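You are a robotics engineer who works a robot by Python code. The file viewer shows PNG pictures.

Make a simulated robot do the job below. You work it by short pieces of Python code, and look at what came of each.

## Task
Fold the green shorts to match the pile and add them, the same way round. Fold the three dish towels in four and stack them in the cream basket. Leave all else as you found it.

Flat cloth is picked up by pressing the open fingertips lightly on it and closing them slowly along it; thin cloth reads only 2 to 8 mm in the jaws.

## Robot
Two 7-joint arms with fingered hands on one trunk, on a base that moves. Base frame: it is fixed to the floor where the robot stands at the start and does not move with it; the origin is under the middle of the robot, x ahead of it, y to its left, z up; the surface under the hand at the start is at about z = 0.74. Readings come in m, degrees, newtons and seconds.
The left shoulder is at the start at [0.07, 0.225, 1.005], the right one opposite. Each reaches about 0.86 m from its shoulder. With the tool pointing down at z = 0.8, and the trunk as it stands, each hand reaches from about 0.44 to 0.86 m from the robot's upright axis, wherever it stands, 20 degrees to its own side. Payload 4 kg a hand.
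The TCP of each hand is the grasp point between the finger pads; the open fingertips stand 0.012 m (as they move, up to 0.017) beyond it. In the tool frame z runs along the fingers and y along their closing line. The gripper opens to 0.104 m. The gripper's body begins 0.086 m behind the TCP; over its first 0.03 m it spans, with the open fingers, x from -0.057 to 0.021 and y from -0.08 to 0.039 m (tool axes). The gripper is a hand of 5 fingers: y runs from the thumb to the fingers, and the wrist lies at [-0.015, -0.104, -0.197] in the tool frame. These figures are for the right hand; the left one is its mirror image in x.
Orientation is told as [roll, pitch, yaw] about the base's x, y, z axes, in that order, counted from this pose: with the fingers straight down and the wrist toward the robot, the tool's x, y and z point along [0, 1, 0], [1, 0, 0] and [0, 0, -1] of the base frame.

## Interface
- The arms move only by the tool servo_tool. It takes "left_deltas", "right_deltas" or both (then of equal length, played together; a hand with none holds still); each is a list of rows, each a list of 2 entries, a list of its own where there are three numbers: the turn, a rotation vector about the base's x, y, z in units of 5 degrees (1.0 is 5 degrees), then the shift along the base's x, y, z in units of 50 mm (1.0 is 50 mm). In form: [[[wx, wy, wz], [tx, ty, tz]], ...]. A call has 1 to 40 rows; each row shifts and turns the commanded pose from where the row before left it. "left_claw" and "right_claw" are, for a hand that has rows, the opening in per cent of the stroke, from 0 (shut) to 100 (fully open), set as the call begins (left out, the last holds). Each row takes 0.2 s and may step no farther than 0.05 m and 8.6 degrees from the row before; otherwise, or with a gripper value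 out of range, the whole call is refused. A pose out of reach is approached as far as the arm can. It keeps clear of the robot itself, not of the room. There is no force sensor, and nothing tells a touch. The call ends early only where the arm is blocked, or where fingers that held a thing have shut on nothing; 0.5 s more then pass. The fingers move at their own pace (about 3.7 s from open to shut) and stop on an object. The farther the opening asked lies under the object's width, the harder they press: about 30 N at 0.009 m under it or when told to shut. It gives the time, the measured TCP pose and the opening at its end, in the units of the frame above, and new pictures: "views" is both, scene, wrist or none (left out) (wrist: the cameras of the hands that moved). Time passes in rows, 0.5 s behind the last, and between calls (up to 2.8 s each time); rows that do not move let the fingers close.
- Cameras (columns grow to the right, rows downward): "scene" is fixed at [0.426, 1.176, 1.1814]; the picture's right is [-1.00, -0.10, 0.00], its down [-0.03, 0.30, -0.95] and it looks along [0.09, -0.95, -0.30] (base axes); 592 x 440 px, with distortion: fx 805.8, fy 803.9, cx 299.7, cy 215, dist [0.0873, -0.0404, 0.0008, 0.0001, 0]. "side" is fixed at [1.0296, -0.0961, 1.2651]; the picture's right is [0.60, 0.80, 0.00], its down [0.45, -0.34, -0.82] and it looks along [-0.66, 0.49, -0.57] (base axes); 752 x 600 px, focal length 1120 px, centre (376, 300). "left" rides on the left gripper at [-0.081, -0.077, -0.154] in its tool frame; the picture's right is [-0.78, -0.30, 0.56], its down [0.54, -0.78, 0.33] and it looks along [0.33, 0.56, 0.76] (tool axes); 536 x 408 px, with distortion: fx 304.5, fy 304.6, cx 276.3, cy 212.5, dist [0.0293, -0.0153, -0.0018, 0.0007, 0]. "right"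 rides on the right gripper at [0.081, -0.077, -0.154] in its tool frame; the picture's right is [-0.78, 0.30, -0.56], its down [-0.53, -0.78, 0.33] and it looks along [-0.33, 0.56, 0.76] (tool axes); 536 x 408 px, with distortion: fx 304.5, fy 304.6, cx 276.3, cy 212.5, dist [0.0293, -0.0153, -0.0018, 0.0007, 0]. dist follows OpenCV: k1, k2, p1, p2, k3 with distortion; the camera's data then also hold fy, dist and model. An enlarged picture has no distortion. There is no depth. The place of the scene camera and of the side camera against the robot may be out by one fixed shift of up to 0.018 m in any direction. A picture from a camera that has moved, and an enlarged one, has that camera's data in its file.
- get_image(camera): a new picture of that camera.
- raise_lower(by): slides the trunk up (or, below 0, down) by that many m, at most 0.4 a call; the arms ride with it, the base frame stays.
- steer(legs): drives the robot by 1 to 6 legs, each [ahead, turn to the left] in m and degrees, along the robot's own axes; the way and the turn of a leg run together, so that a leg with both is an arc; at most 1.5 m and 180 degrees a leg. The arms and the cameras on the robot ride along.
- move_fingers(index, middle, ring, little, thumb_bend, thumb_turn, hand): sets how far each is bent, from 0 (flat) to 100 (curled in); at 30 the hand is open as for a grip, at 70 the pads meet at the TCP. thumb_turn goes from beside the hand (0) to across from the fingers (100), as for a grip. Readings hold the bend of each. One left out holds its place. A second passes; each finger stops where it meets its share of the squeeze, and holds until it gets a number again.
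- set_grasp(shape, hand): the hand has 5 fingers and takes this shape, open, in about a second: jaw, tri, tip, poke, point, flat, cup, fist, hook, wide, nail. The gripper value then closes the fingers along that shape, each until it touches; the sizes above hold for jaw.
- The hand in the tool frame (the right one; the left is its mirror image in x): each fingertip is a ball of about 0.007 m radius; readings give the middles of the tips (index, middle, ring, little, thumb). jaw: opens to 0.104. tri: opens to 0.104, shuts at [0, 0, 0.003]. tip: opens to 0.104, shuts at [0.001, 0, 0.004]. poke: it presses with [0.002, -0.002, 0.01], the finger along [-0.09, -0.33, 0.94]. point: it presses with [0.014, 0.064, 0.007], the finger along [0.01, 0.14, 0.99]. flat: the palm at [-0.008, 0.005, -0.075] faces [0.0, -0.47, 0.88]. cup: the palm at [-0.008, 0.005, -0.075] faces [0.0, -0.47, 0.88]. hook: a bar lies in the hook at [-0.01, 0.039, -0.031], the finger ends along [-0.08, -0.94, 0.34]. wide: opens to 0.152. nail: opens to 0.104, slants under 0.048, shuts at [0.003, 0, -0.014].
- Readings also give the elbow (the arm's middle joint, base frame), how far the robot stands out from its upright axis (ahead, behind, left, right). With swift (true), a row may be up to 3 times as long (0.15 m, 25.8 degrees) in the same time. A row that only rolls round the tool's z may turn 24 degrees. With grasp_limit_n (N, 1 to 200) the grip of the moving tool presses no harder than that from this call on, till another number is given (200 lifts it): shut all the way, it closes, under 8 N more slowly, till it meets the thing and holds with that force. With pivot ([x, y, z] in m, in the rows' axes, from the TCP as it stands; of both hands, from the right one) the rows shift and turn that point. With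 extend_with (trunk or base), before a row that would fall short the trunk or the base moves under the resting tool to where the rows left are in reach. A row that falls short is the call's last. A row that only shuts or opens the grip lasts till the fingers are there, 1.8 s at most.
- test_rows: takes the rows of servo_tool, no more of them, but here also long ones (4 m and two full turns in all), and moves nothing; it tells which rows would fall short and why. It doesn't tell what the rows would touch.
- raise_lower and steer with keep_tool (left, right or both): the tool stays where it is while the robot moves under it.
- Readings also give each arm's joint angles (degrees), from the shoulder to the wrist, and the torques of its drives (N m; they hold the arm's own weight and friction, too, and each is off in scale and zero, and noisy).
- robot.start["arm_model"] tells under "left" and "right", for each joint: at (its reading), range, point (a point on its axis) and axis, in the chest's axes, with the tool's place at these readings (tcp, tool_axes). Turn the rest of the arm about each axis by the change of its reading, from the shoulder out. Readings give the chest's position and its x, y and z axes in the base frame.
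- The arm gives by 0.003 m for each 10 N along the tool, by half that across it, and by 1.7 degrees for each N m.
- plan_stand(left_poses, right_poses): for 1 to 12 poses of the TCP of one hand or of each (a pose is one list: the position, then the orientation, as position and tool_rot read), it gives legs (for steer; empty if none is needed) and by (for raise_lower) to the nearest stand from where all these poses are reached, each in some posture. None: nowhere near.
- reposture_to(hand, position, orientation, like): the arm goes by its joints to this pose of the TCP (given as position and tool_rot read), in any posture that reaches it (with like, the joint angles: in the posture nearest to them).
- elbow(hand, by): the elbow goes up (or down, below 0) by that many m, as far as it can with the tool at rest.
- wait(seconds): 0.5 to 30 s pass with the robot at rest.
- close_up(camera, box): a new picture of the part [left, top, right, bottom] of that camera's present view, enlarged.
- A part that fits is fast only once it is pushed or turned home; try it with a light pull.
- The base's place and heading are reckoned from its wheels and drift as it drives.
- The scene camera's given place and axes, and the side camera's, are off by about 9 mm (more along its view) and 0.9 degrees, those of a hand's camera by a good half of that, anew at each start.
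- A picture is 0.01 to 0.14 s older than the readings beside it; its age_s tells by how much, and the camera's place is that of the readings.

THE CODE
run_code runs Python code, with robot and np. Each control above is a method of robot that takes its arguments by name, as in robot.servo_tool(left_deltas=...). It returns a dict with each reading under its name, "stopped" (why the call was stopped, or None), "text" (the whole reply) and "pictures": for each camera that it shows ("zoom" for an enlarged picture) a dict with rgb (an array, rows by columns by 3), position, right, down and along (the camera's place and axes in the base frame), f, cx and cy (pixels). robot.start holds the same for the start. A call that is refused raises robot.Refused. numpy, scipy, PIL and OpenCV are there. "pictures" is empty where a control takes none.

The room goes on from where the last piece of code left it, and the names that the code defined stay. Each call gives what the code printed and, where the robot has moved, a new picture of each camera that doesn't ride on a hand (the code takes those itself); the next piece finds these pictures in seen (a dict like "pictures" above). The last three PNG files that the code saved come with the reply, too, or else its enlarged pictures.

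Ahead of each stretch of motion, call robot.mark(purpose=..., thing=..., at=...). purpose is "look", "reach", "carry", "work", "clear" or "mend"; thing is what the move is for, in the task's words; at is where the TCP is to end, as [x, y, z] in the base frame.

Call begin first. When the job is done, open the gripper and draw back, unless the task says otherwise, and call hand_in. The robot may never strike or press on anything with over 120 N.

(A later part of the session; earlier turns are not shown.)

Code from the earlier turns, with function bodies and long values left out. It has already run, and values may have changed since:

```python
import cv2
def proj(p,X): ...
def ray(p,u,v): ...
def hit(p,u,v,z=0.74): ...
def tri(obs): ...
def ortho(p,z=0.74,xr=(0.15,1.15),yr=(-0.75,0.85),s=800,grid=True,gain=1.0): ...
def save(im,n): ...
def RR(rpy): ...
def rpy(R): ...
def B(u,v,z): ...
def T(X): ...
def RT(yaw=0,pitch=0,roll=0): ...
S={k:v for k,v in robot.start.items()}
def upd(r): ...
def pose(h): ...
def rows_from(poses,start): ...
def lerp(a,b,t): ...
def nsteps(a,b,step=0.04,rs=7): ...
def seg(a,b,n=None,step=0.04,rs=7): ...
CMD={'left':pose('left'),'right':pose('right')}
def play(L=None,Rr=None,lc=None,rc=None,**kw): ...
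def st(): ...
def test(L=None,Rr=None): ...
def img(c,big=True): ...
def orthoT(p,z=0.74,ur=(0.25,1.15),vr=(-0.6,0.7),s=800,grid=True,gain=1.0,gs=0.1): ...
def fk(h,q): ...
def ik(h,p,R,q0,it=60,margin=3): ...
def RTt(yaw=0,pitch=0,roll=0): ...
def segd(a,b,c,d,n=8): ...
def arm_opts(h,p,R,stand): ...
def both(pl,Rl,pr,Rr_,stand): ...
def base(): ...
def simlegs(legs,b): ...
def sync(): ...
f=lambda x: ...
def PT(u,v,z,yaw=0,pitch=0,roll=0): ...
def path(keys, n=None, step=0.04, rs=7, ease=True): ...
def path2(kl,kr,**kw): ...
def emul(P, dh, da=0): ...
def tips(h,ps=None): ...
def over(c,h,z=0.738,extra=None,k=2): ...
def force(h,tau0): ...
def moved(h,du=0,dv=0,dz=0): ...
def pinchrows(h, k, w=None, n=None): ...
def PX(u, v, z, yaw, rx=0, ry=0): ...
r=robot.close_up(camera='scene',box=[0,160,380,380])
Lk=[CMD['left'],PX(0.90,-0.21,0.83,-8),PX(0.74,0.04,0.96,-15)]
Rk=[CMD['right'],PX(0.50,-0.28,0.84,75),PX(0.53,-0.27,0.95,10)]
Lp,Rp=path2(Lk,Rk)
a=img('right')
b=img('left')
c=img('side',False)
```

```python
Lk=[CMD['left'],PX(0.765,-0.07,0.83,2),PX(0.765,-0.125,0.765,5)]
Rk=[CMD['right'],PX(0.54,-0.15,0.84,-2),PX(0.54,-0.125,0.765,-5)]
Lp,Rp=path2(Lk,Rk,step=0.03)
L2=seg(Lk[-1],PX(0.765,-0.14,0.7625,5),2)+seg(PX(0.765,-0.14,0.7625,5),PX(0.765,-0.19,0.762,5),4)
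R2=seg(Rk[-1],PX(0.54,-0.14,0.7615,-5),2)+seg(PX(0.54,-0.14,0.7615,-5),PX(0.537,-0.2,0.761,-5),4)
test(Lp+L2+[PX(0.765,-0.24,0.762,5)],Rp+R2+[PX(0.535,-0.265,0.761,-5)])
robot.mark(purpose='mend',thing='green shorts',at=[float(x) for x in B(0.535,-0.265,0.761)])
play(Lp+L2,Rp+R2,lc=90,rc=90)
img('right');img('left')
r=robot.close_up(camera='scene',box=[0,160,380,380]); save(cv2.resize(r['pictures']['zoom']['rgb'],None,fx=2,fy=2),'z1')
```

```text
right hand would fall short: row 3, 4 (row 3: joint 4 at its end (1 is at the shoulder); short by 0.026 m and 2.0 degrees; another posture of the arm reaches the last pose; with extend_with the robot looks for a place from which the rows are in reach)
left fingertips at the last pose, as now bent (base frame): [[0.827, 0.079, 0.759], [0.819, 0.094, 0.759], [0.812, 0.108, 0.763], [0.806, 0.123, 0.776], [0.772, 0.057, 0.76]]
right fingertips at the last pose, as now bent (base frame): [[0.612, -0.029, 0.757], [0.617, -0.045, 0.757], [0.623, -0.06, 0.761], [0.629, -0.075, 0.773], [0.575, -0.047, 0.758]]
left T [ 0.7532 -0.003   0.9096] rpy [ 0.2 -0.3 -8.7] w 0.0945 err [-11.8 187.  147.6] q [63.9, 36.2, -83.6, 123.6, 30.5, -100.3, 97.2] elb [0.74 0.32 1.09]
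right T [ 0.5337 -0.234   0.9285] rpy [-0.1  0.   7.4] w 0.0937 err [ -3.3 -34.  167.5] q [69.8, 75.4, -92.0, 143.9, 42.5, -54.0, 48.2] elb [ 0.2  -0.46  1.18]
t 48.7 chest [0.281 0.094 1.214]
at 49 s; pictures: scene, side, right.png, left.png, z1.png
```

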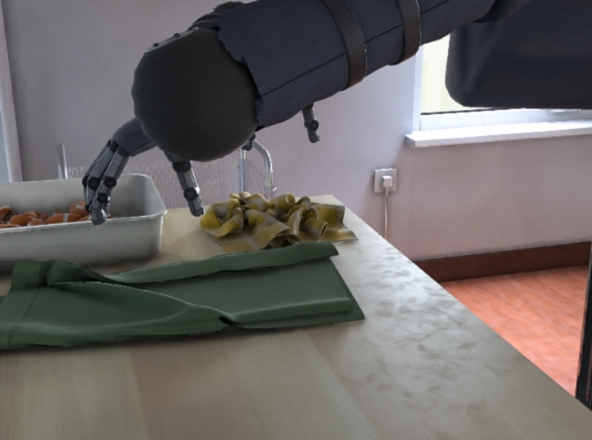

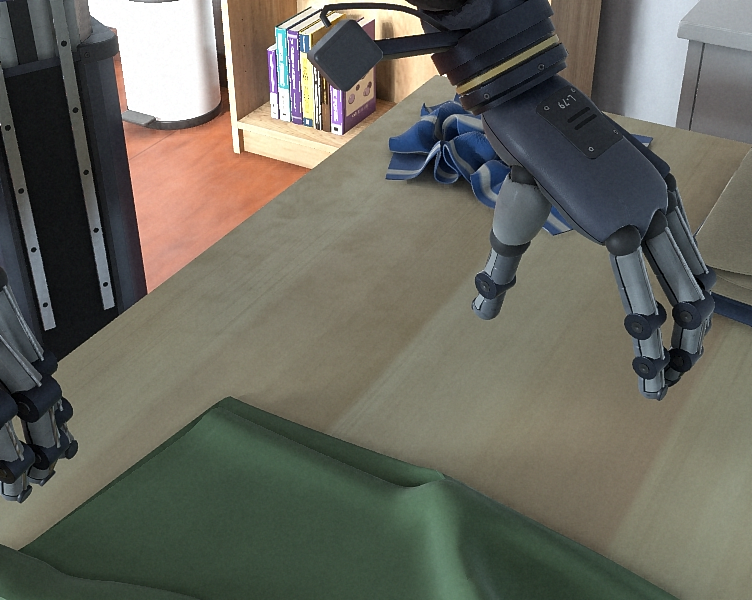

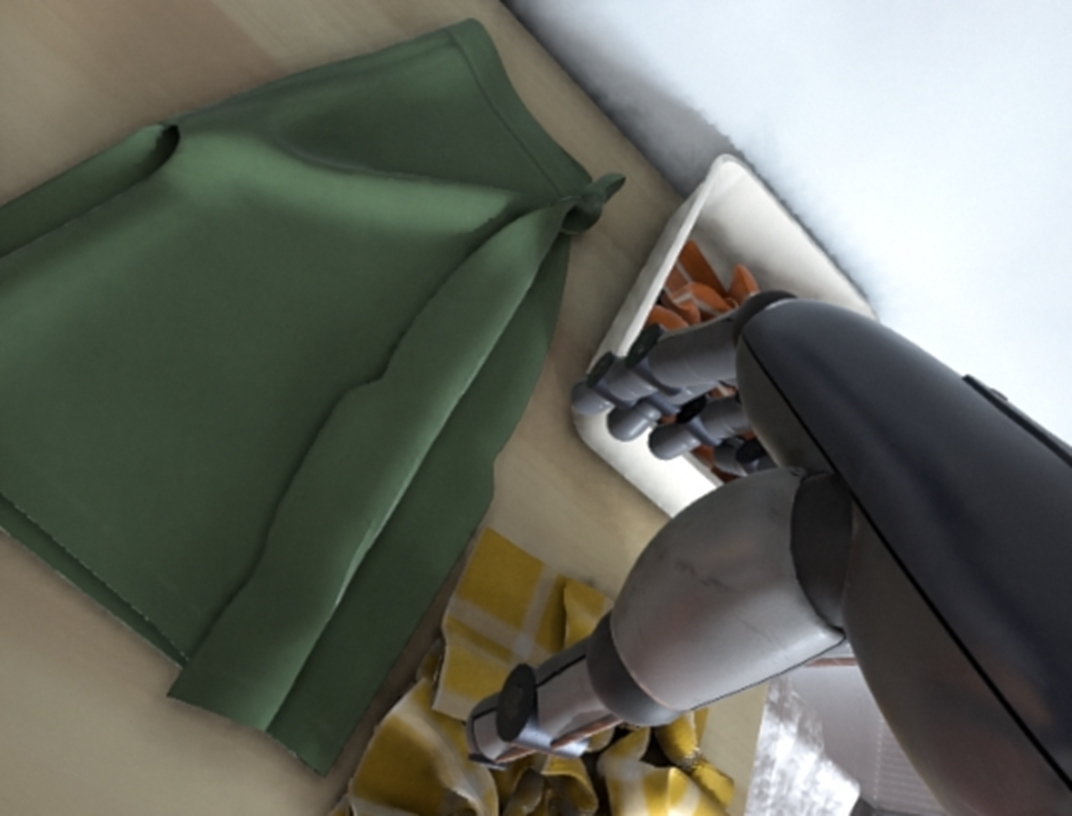

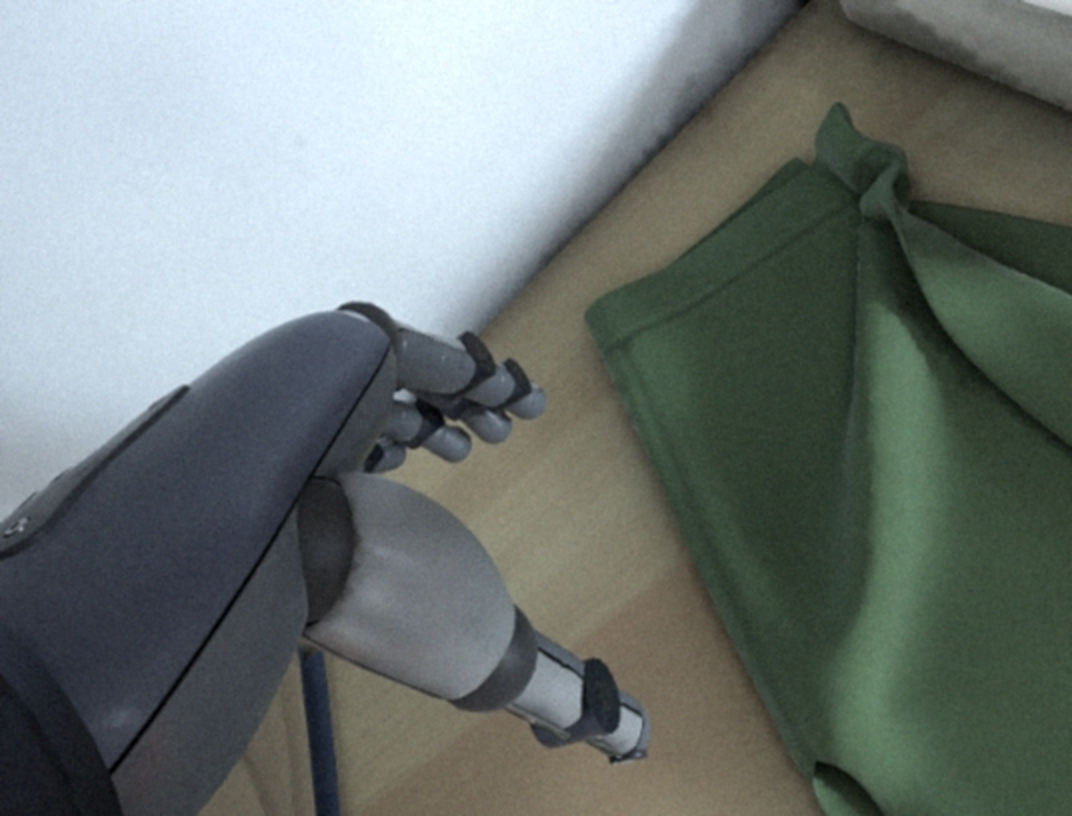

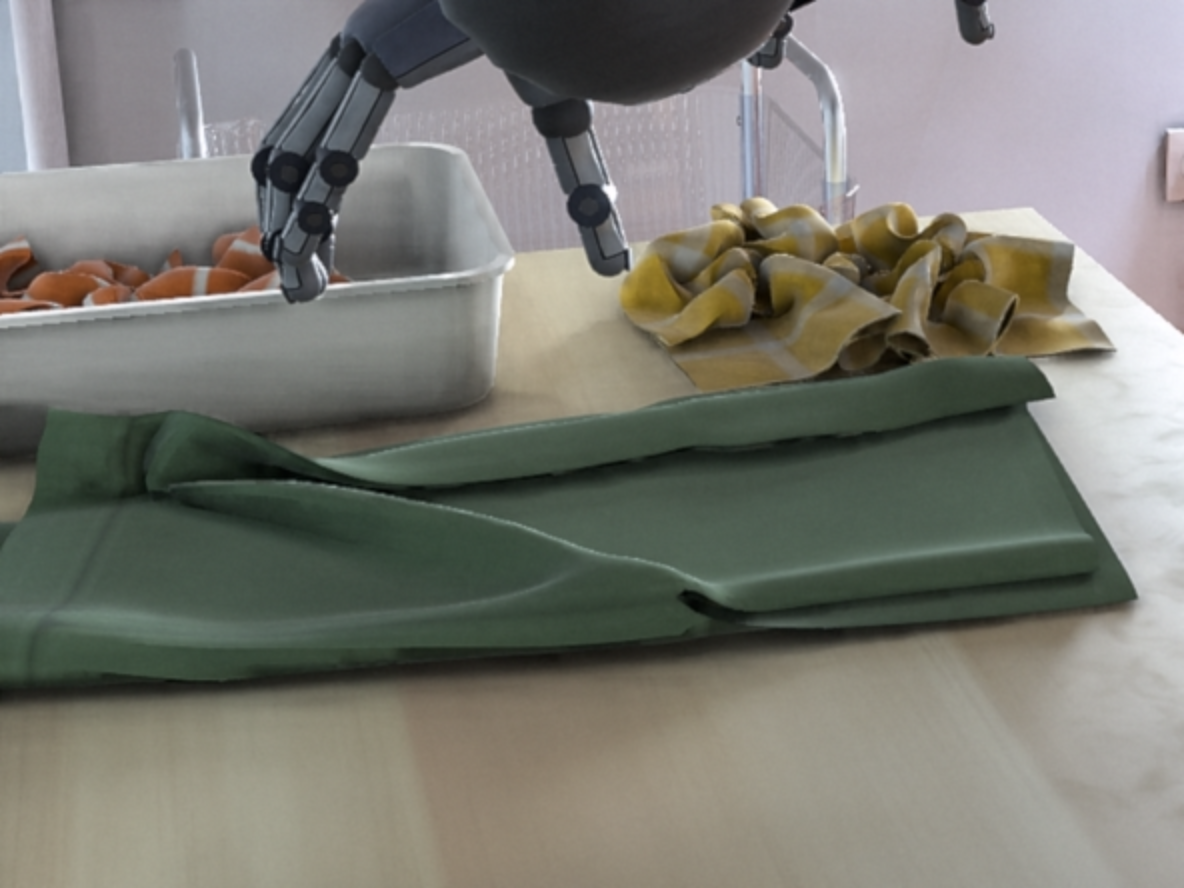

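```python
def test(L=None,Rr=None,quiet=False):
    a={}
    n=max(len(L) if L else 0,len(Rr) if Rr else 0)
    idx=list(range(n)) if n<=40 else sorted(set(np.linspace(0,n-1,40).round().astype(int)))
    if L: L=list(L)+[L[-1]]*(n-len(L));a['left_deltas']=rows_from([L[i] for i in idx],CMD['left'])
    if Rr: Rr=list(Rr)+[Rr[-1]]*(n-len(Rr));a['right_deltas']=rows_from([Rr[i] for i in idx],CMD['right'])
    t=robot.test_rows(**a)['text'];ok=t.startswith('every row')
    if not ok or not quiet: print('\n'.join(l for l in t.split('\n') if 'fingertips at' not in l))
    return ok
def play(L=None,Rr=None,lc=None,rc=None,check=True,**kw):
    if check and not test(L,Rr,True): raise RuntimeError('would fall short; nothing moved')
    n=max(len(L) if L else 0,len(Rr) if Rr else 0)
    if L: L=list(L)+[L[-1]]*(n-len(L))
    if Rr: Rr=list(Rr)+[Rr[-1]]*(n-len(Rr))
    for i in range(0,n,40):
        a=dict(kw)
        if L:
            a['left_deltas']=rows_from(L[i:i+40],CMD['left'])
            if lc is not None:a['left_claw']=lc
        if Rr:
            a['right_deltas']=rows_from(Rr[i:i+40],CMD['right'])
            if rc is not None:a['right_claw']=rc
        r=upd(robot.servo_tool(**a))
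        if L:CMD['left']=L[i:i+40][-1]
        if Rr:CMD['right']=Rr[i:i+40][-1]
        if r['stopped'] or max(np.linalg.norm(pose(h)[0]-CMD[h][0]) for h in CMD)>0.012:
            st();sync();raise RuntimeError('ended early: '+str(r['stopped'])+r['text'][:400])
    st(); return r
sync()
Lk=[CMD['left'],PX(0.765,-0.08,0.82,2),PX(0.765,-0.125,0.765,5)]
Rk=[CMD['right'],PX(0.545,-0.21,0.85,3),PX(0.542,-0.15,0.80,-2),PX(0.54,-0.125,0.765,-5)]
Lp,Rp=path2(Lk,Rk,step=0.03)
play(Lp+L2,Rp+R2)
img('right');img('left')
r=robot.close_up(camera='scene',box=[0,160,380,380]); save(cv2.resize(r['pictures']['zoom']['rgb'],None,fx=2,fy=2),'z1')
```

```text
left T [ 0.7647 -0.1887  0.763 ] rpy [-0.3  0.3  5.1] w 0.0969 err [-0.3  1.3  1. ] q [55.7, -2.7, -87.8, 64.9, 20.9, -87.3, 104.9] elb [0.67 0.12 1.03]
right T [ 0.5371 -0.1996  0.7606] rpy [ 0.1  0.3 -5.1] w 0.0929 err [ 0.1  0.4 -0.4] q [45.1, 57.0, -98.9, 127.1, 1.7, -57.8, 78.2] elb [ 0.26 -0.44  1.07]
t 52.7 chest [0.281 0.095 1.214]
at 53 s; pictures: scene, side, right.png, left.png, z1.png
```

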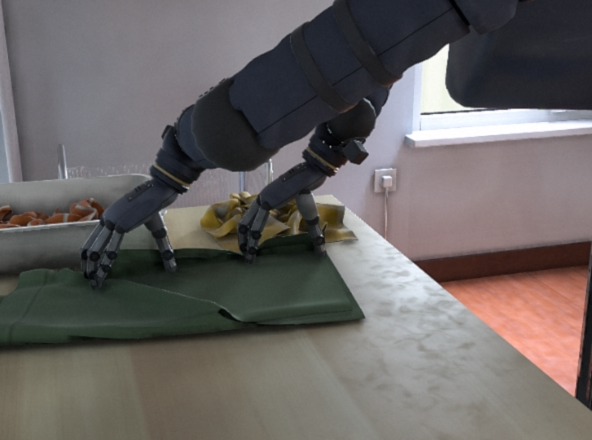

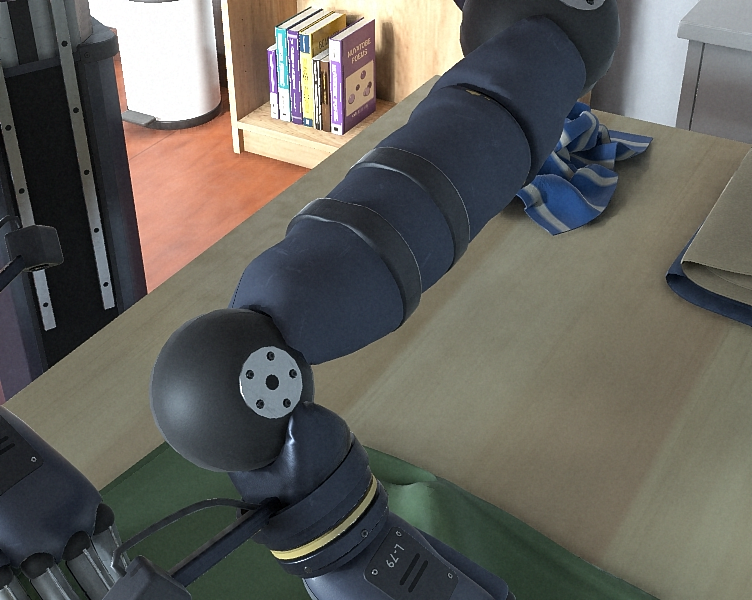

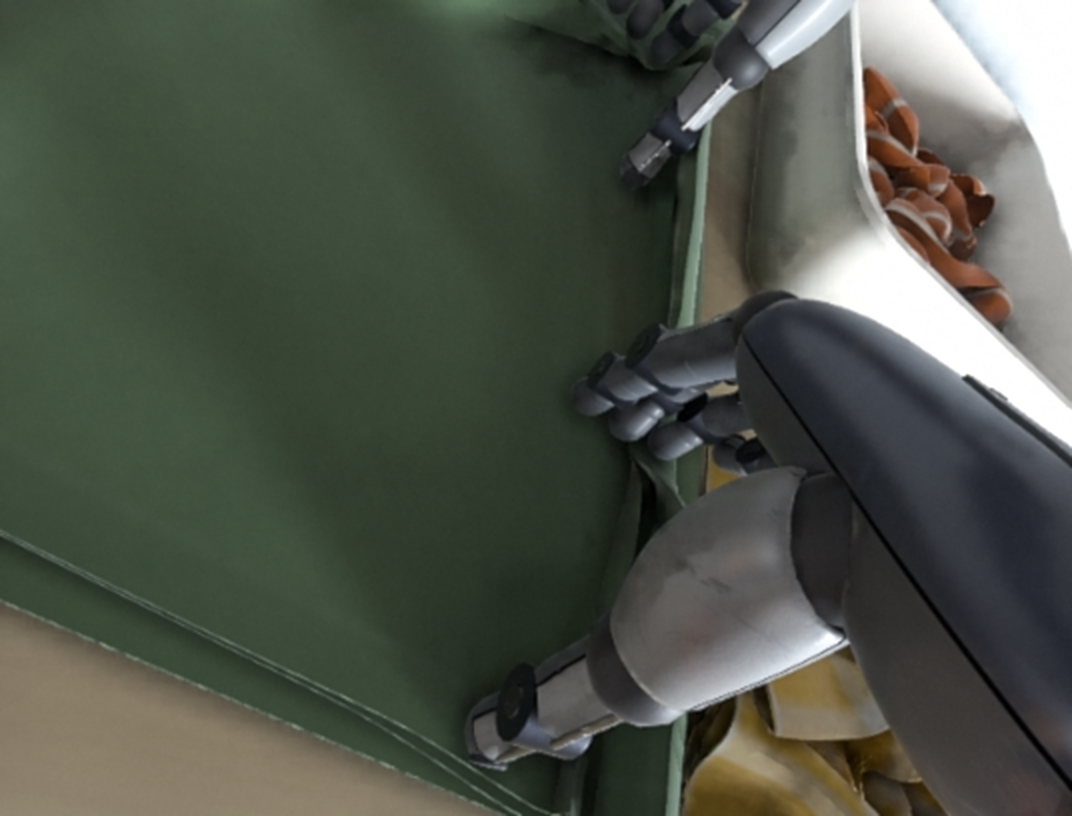

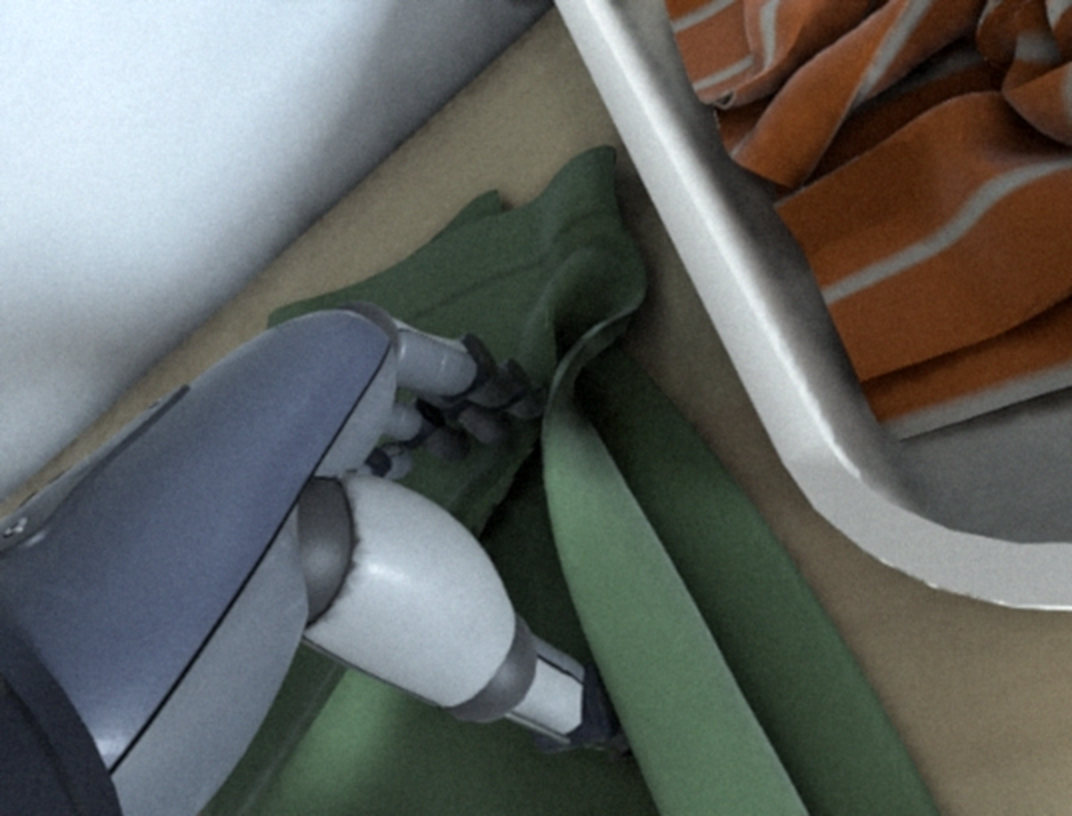

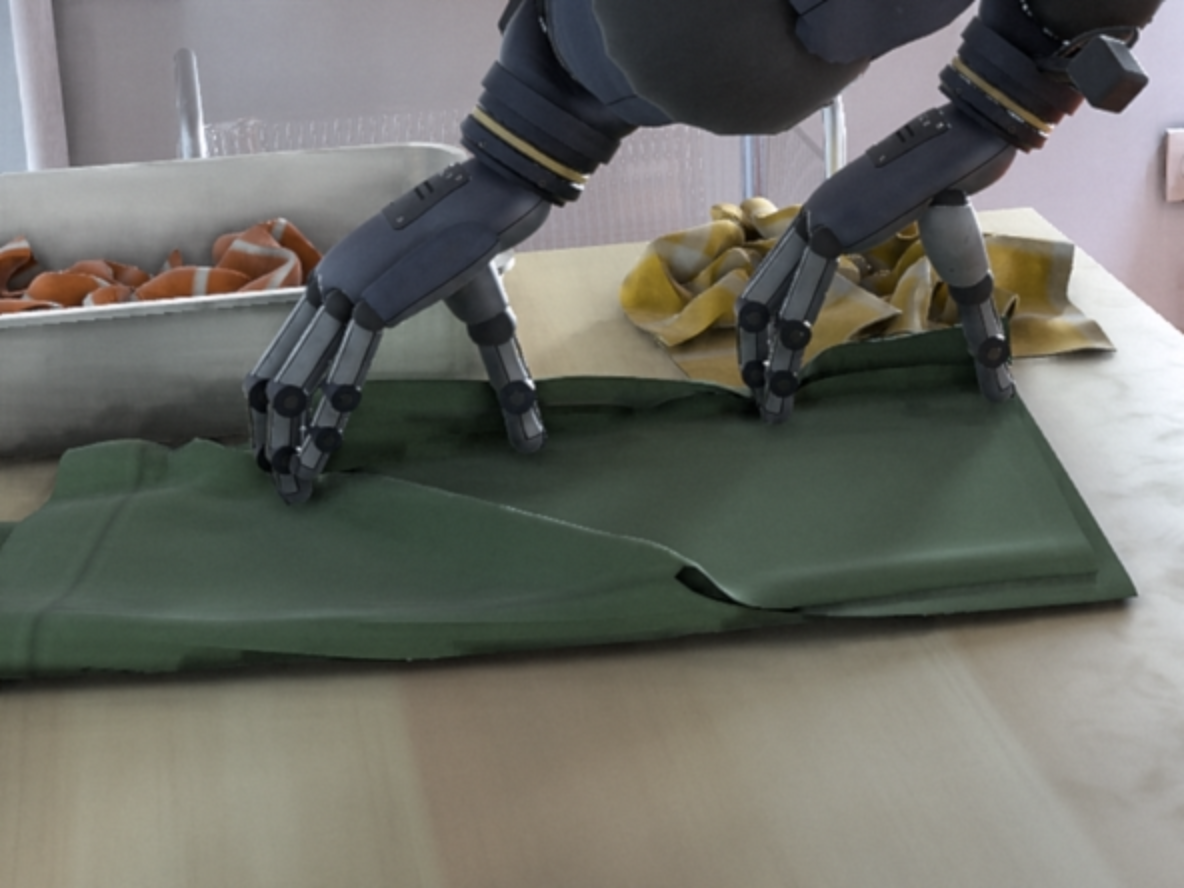

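```python
Lk=[CMD['left'],PX(0.765,-0.195,0.771,7),PX(0.763,-0.238,0.771,12)]
Rk=[CMD['right'],PX(0.537,-0.21,0.764,-5),PX(0.535,-0.262,0.764,-5)]
Lp=seg(Lk[0],Lk[1],1)+seg(Lk[1],Lk[2],4);Rp=seg(Rk[0],Rk[1],1)+seg(Rk[1],Rk[2],4)
L3,R3=path2([Lk[-1],PX(0.76,-0.236,0.81,10),PX(0.73,-0.10,0.87,0),PX(0.70,0.0,0.89,-7)],[Rk[-1],PX(0.54,-0.27,0.81,-5),PX(0.60,-0.26,0.89,-3)])
play(Lp+L3,Rp+R3)
a=img('right');b=img('left');c=img('side',False)
save(np.hstack([orthoT(q,0.748,(0.4,1.05),(-0.35,0.1),1100,gain=1.4) for q in (a,b,c)]),'o1')
```

```text
left T [7.005e-01 7.000e-04 8.910e-01] rpy [-0.2  0.4 -6.7] w 0.0948 err [0.5 0.7 1. ] q [63.0, 32.7, -89.9, 128.6, 28.5, -105.9, 107.9] elb [0.74 0.31 1.08]
right T [ 0.6005 -0.2601  0.8897] rpy [ 0.2  0.2 -3.4] w 0.0937 err [ 0.5 -0.1 -0.3] q [68.3, 64.1, -93.0, 130.2, 36.4, -56.4, 59.2] elb [ 0.26 -0.46  1.15]
t 56.8 chest [0.281 0.094 1.214]
at 57 s; pictures: scene, side, right.png, left.png, o1.png
```

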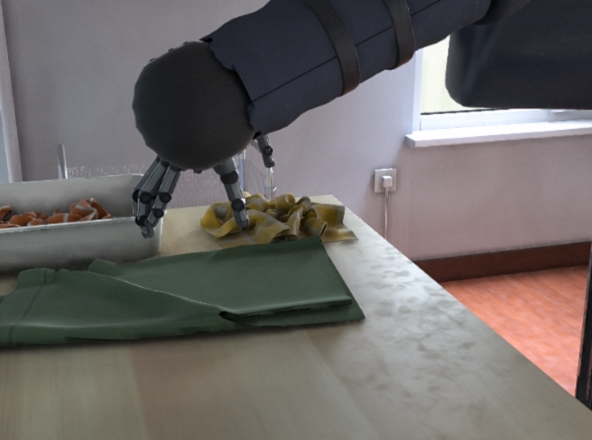

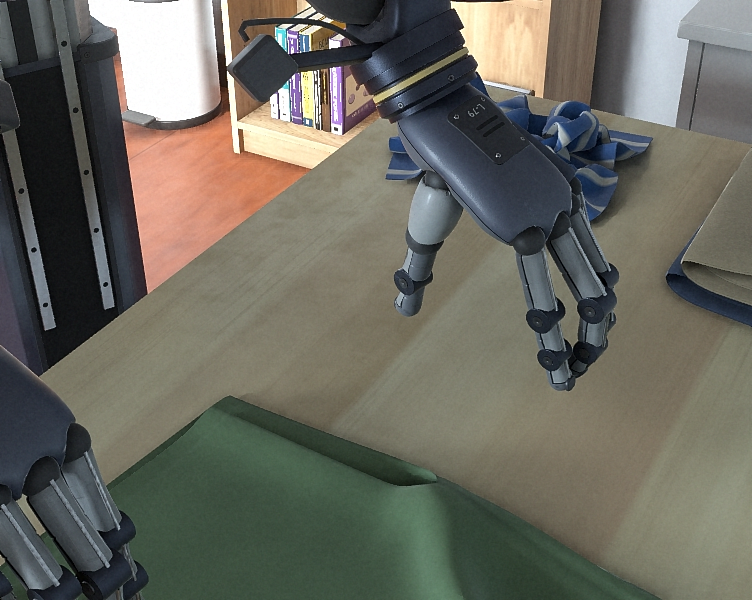

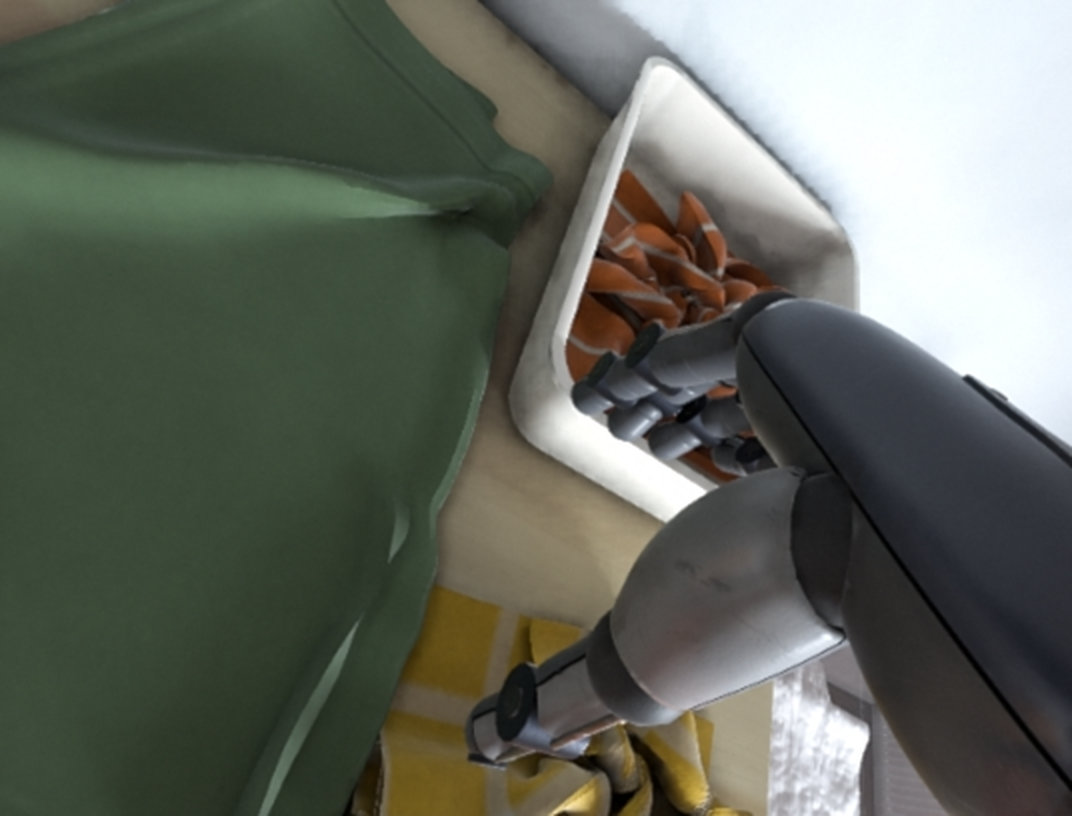

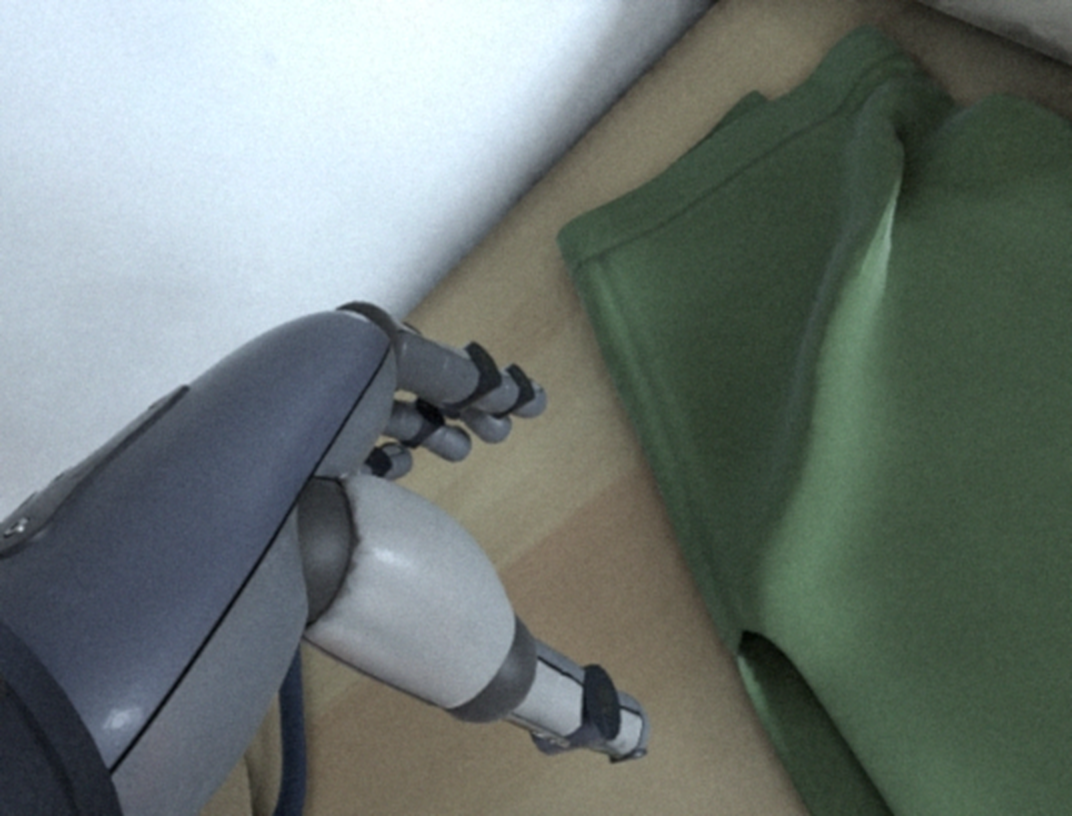

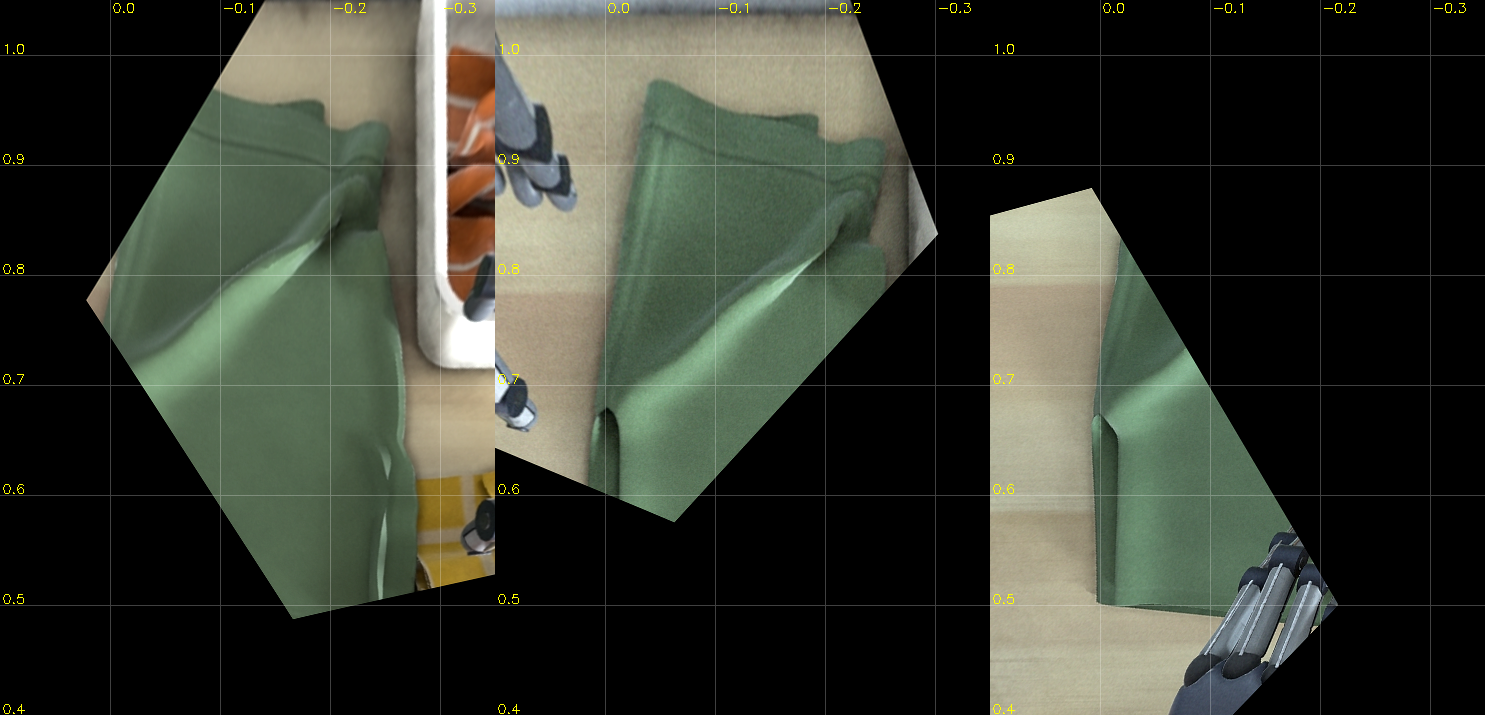

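```python
Lk=[CMD['left'],PX(0.703,-0.03,0.80,-7),PX(0.703,-0.032,0.764,-7)]
Rk=[CMD['right'],PX(0.665,-0.215,0.85,-3),PX(0.678,-0.215,0.80,-3),PX(0.678,-0.215,0.764,-3)]
Lp,Rp=path2(Lk,Rk,step=0.025)
robot.mark(purpose='reach',thing='green shorts',at=[float(x) for x in Lk[-1][0]])
play(Lp+seg(Lk[-1],PX(0.703,-0.032,0.7545,-7),3),Rp+seg(Rk[-1],PX(0.678,-0.215,0.7545,-3),3),lc=68,rc=68)
a=img('right');b=img('left')
```

```text
left T [ 0.7033 -0.0322  0.7578] rpy [-0.2 -0.2 -6.9] w 0.0718 err [ 0.3 -0.2  3.3] q [53.3, 25.2, -99.4, 107.7, 14.7, -91.0, 111.1] elb [0.71 0.28 1.03]
right T [ 0.6785 -0.2147  0.7556] rpy [ 0.2  0.  -3.4] w 0.0707 err [0.5 0.3 1.1] q [55.3, 41.6, -94.9, 103.9, 20.9, -49.6, 66.2] elb [ 0.36 -0.41  1.06]
t 59.7 chest [0.28  0.095 1.215]
at 60 s; pictures: scene, side, right.png, left.png
```

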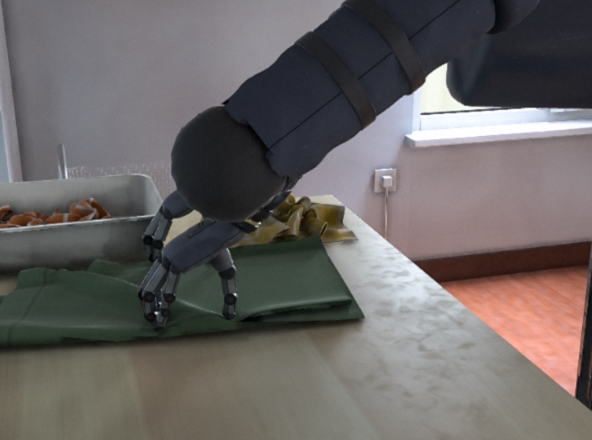

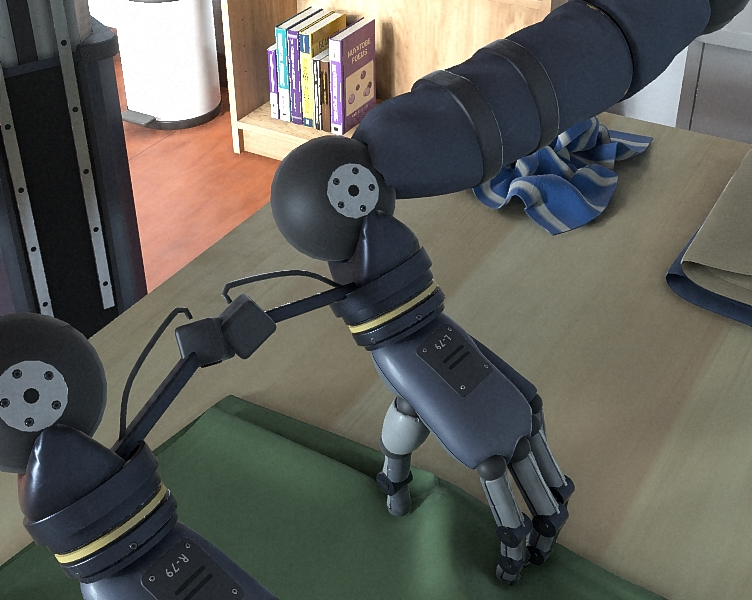

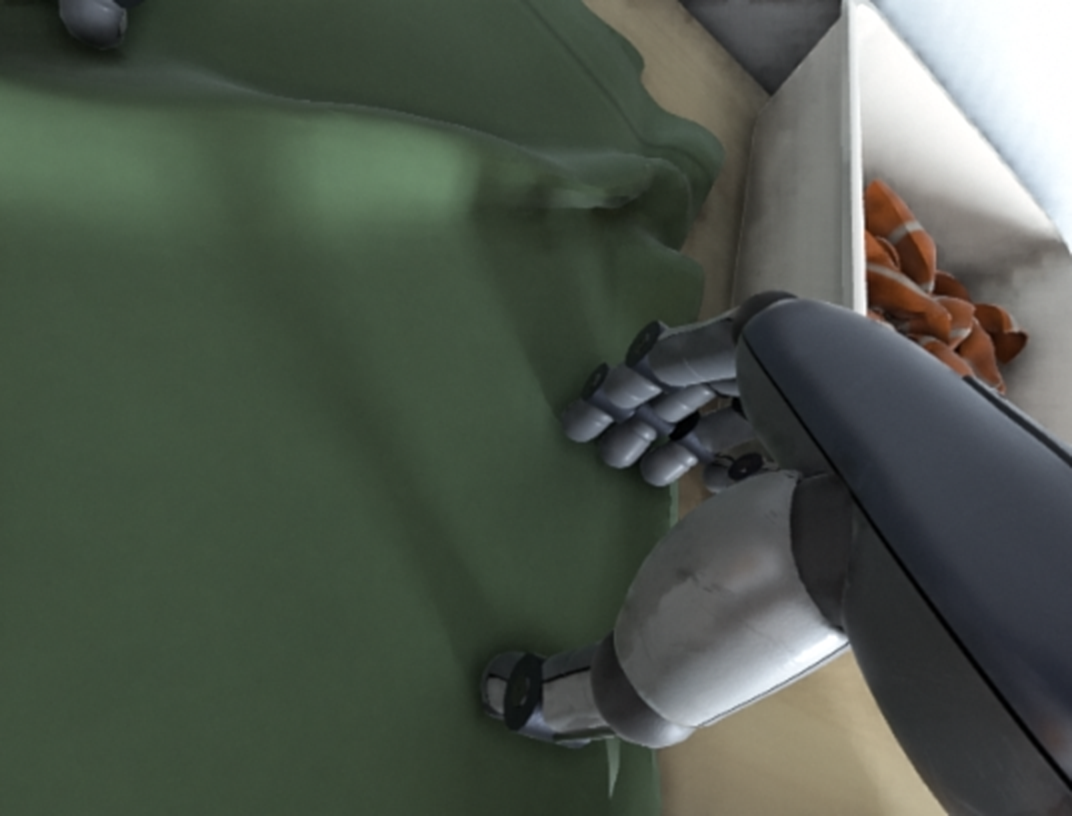

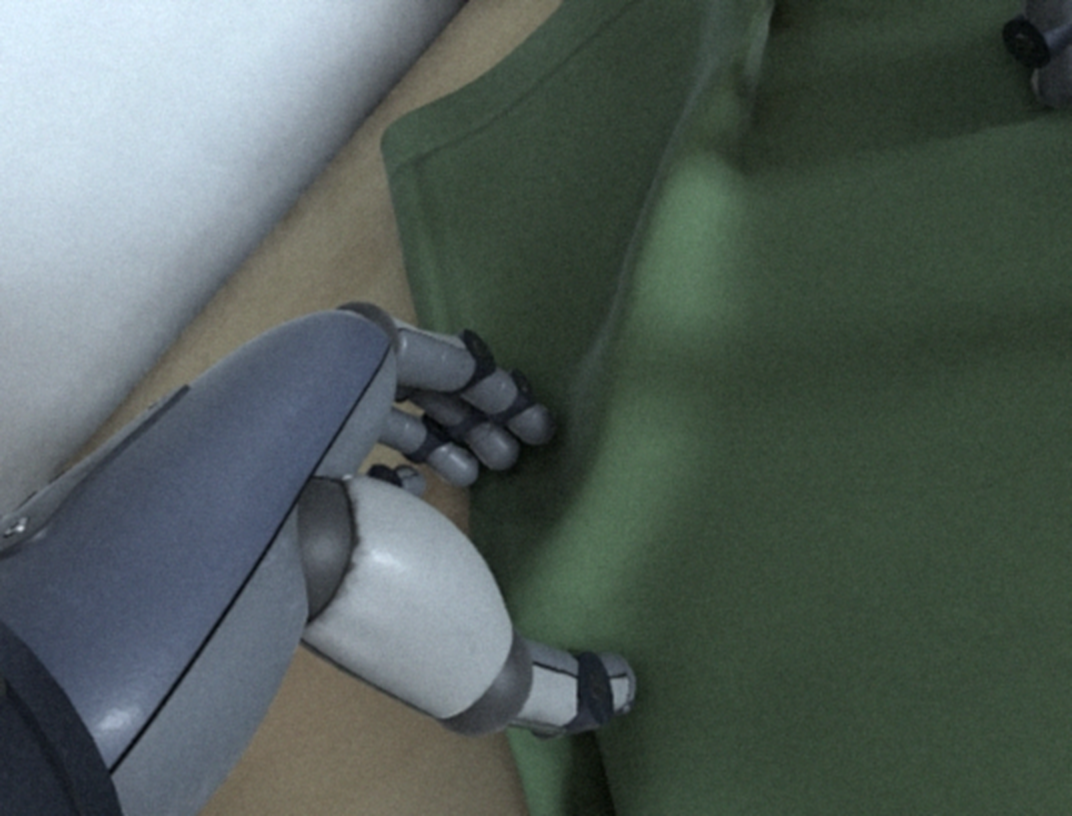

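```python
Lp=seg(CMD['left'],PX(0.703,-0.031,0.754,-11),3);Rp=seg(CMD['right'],PX(0.678,-0.216,0.7515,3),3)
play(Lp+[Lp[-1]]*12,Rp+[Rp[-1]]*12,lc=0,rc=0)
print(S['left_bend'],S['right_bend'])
robot.mark(purpose='work',thing='green shorts',at=[float(x) for x in B(0.70,-0.03,1.04)])
Lp,Rp=path2([CMD['left'],PX(0.703,-0.026,0.83,-13)],[CMD['right'],PX(0.678,-0.213,0.83,3)],step=0.018)
play(Lp,Rp)
a=img('right');b=img('left')
r=robot.close_up(camera='scene',box=[0,160,380,380]); save(cv2.resize(r['pictures']['zoom']['rgb'],None,fx=2,fy=2),'z1')
```

```text
left T [ 0.7029 -0.0314  0.7567] rpy [ -0.4   0.2 -10.8] w 0.0 err [-0.1 -0.4  2.7] q [54.0, 26.5, -100.2, 108.6, 14.4, -88.0, 108.6] elb [0.72 0.28 1.03]
right T [ 0.6796 -0.2138  0.7564] rpy [ 0.4 -0.3  2.9] w 0.0 err [1.6 2.2 4.9] q [58.6, 42.3, -98.3, 103.1, 24.2, -43.5, 61.1] elb [ 0.36 -0.42  1.08]
t 63.3 chest [0.28  0.095 1.214]
[70.0, 71.0, 72.0, 46.0, 65.0, 100.0] [68.0, 71.0, 72.0, 72.0, 64.0, 100.0]
left T [ 0.7035 -0.0258  0.8309] rpy [ -0.3   0.1 -12.8] w 0.0 err [0.5 0.2 0.9] q [59.7, 29.9, -95.9, 119.6, 21.0, -94.9, 104.7] elb [0.73 0.29 1.06]
right T [ 0.6782 -0.2111  0.8296] rpy [0.4 0.  2.9] w 0.0 err [ 0.2  1.9 -0.4] q [65.3, 46.0, -95.7, 113.0, 32.8, -51.3, 58.0] elb [ 0.35 -0.43  1.11]
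t 65.2 chest [0.281 0.094 1.215]
at 65 s; pictures: scene, side, right.png, left.png, z1.png
```

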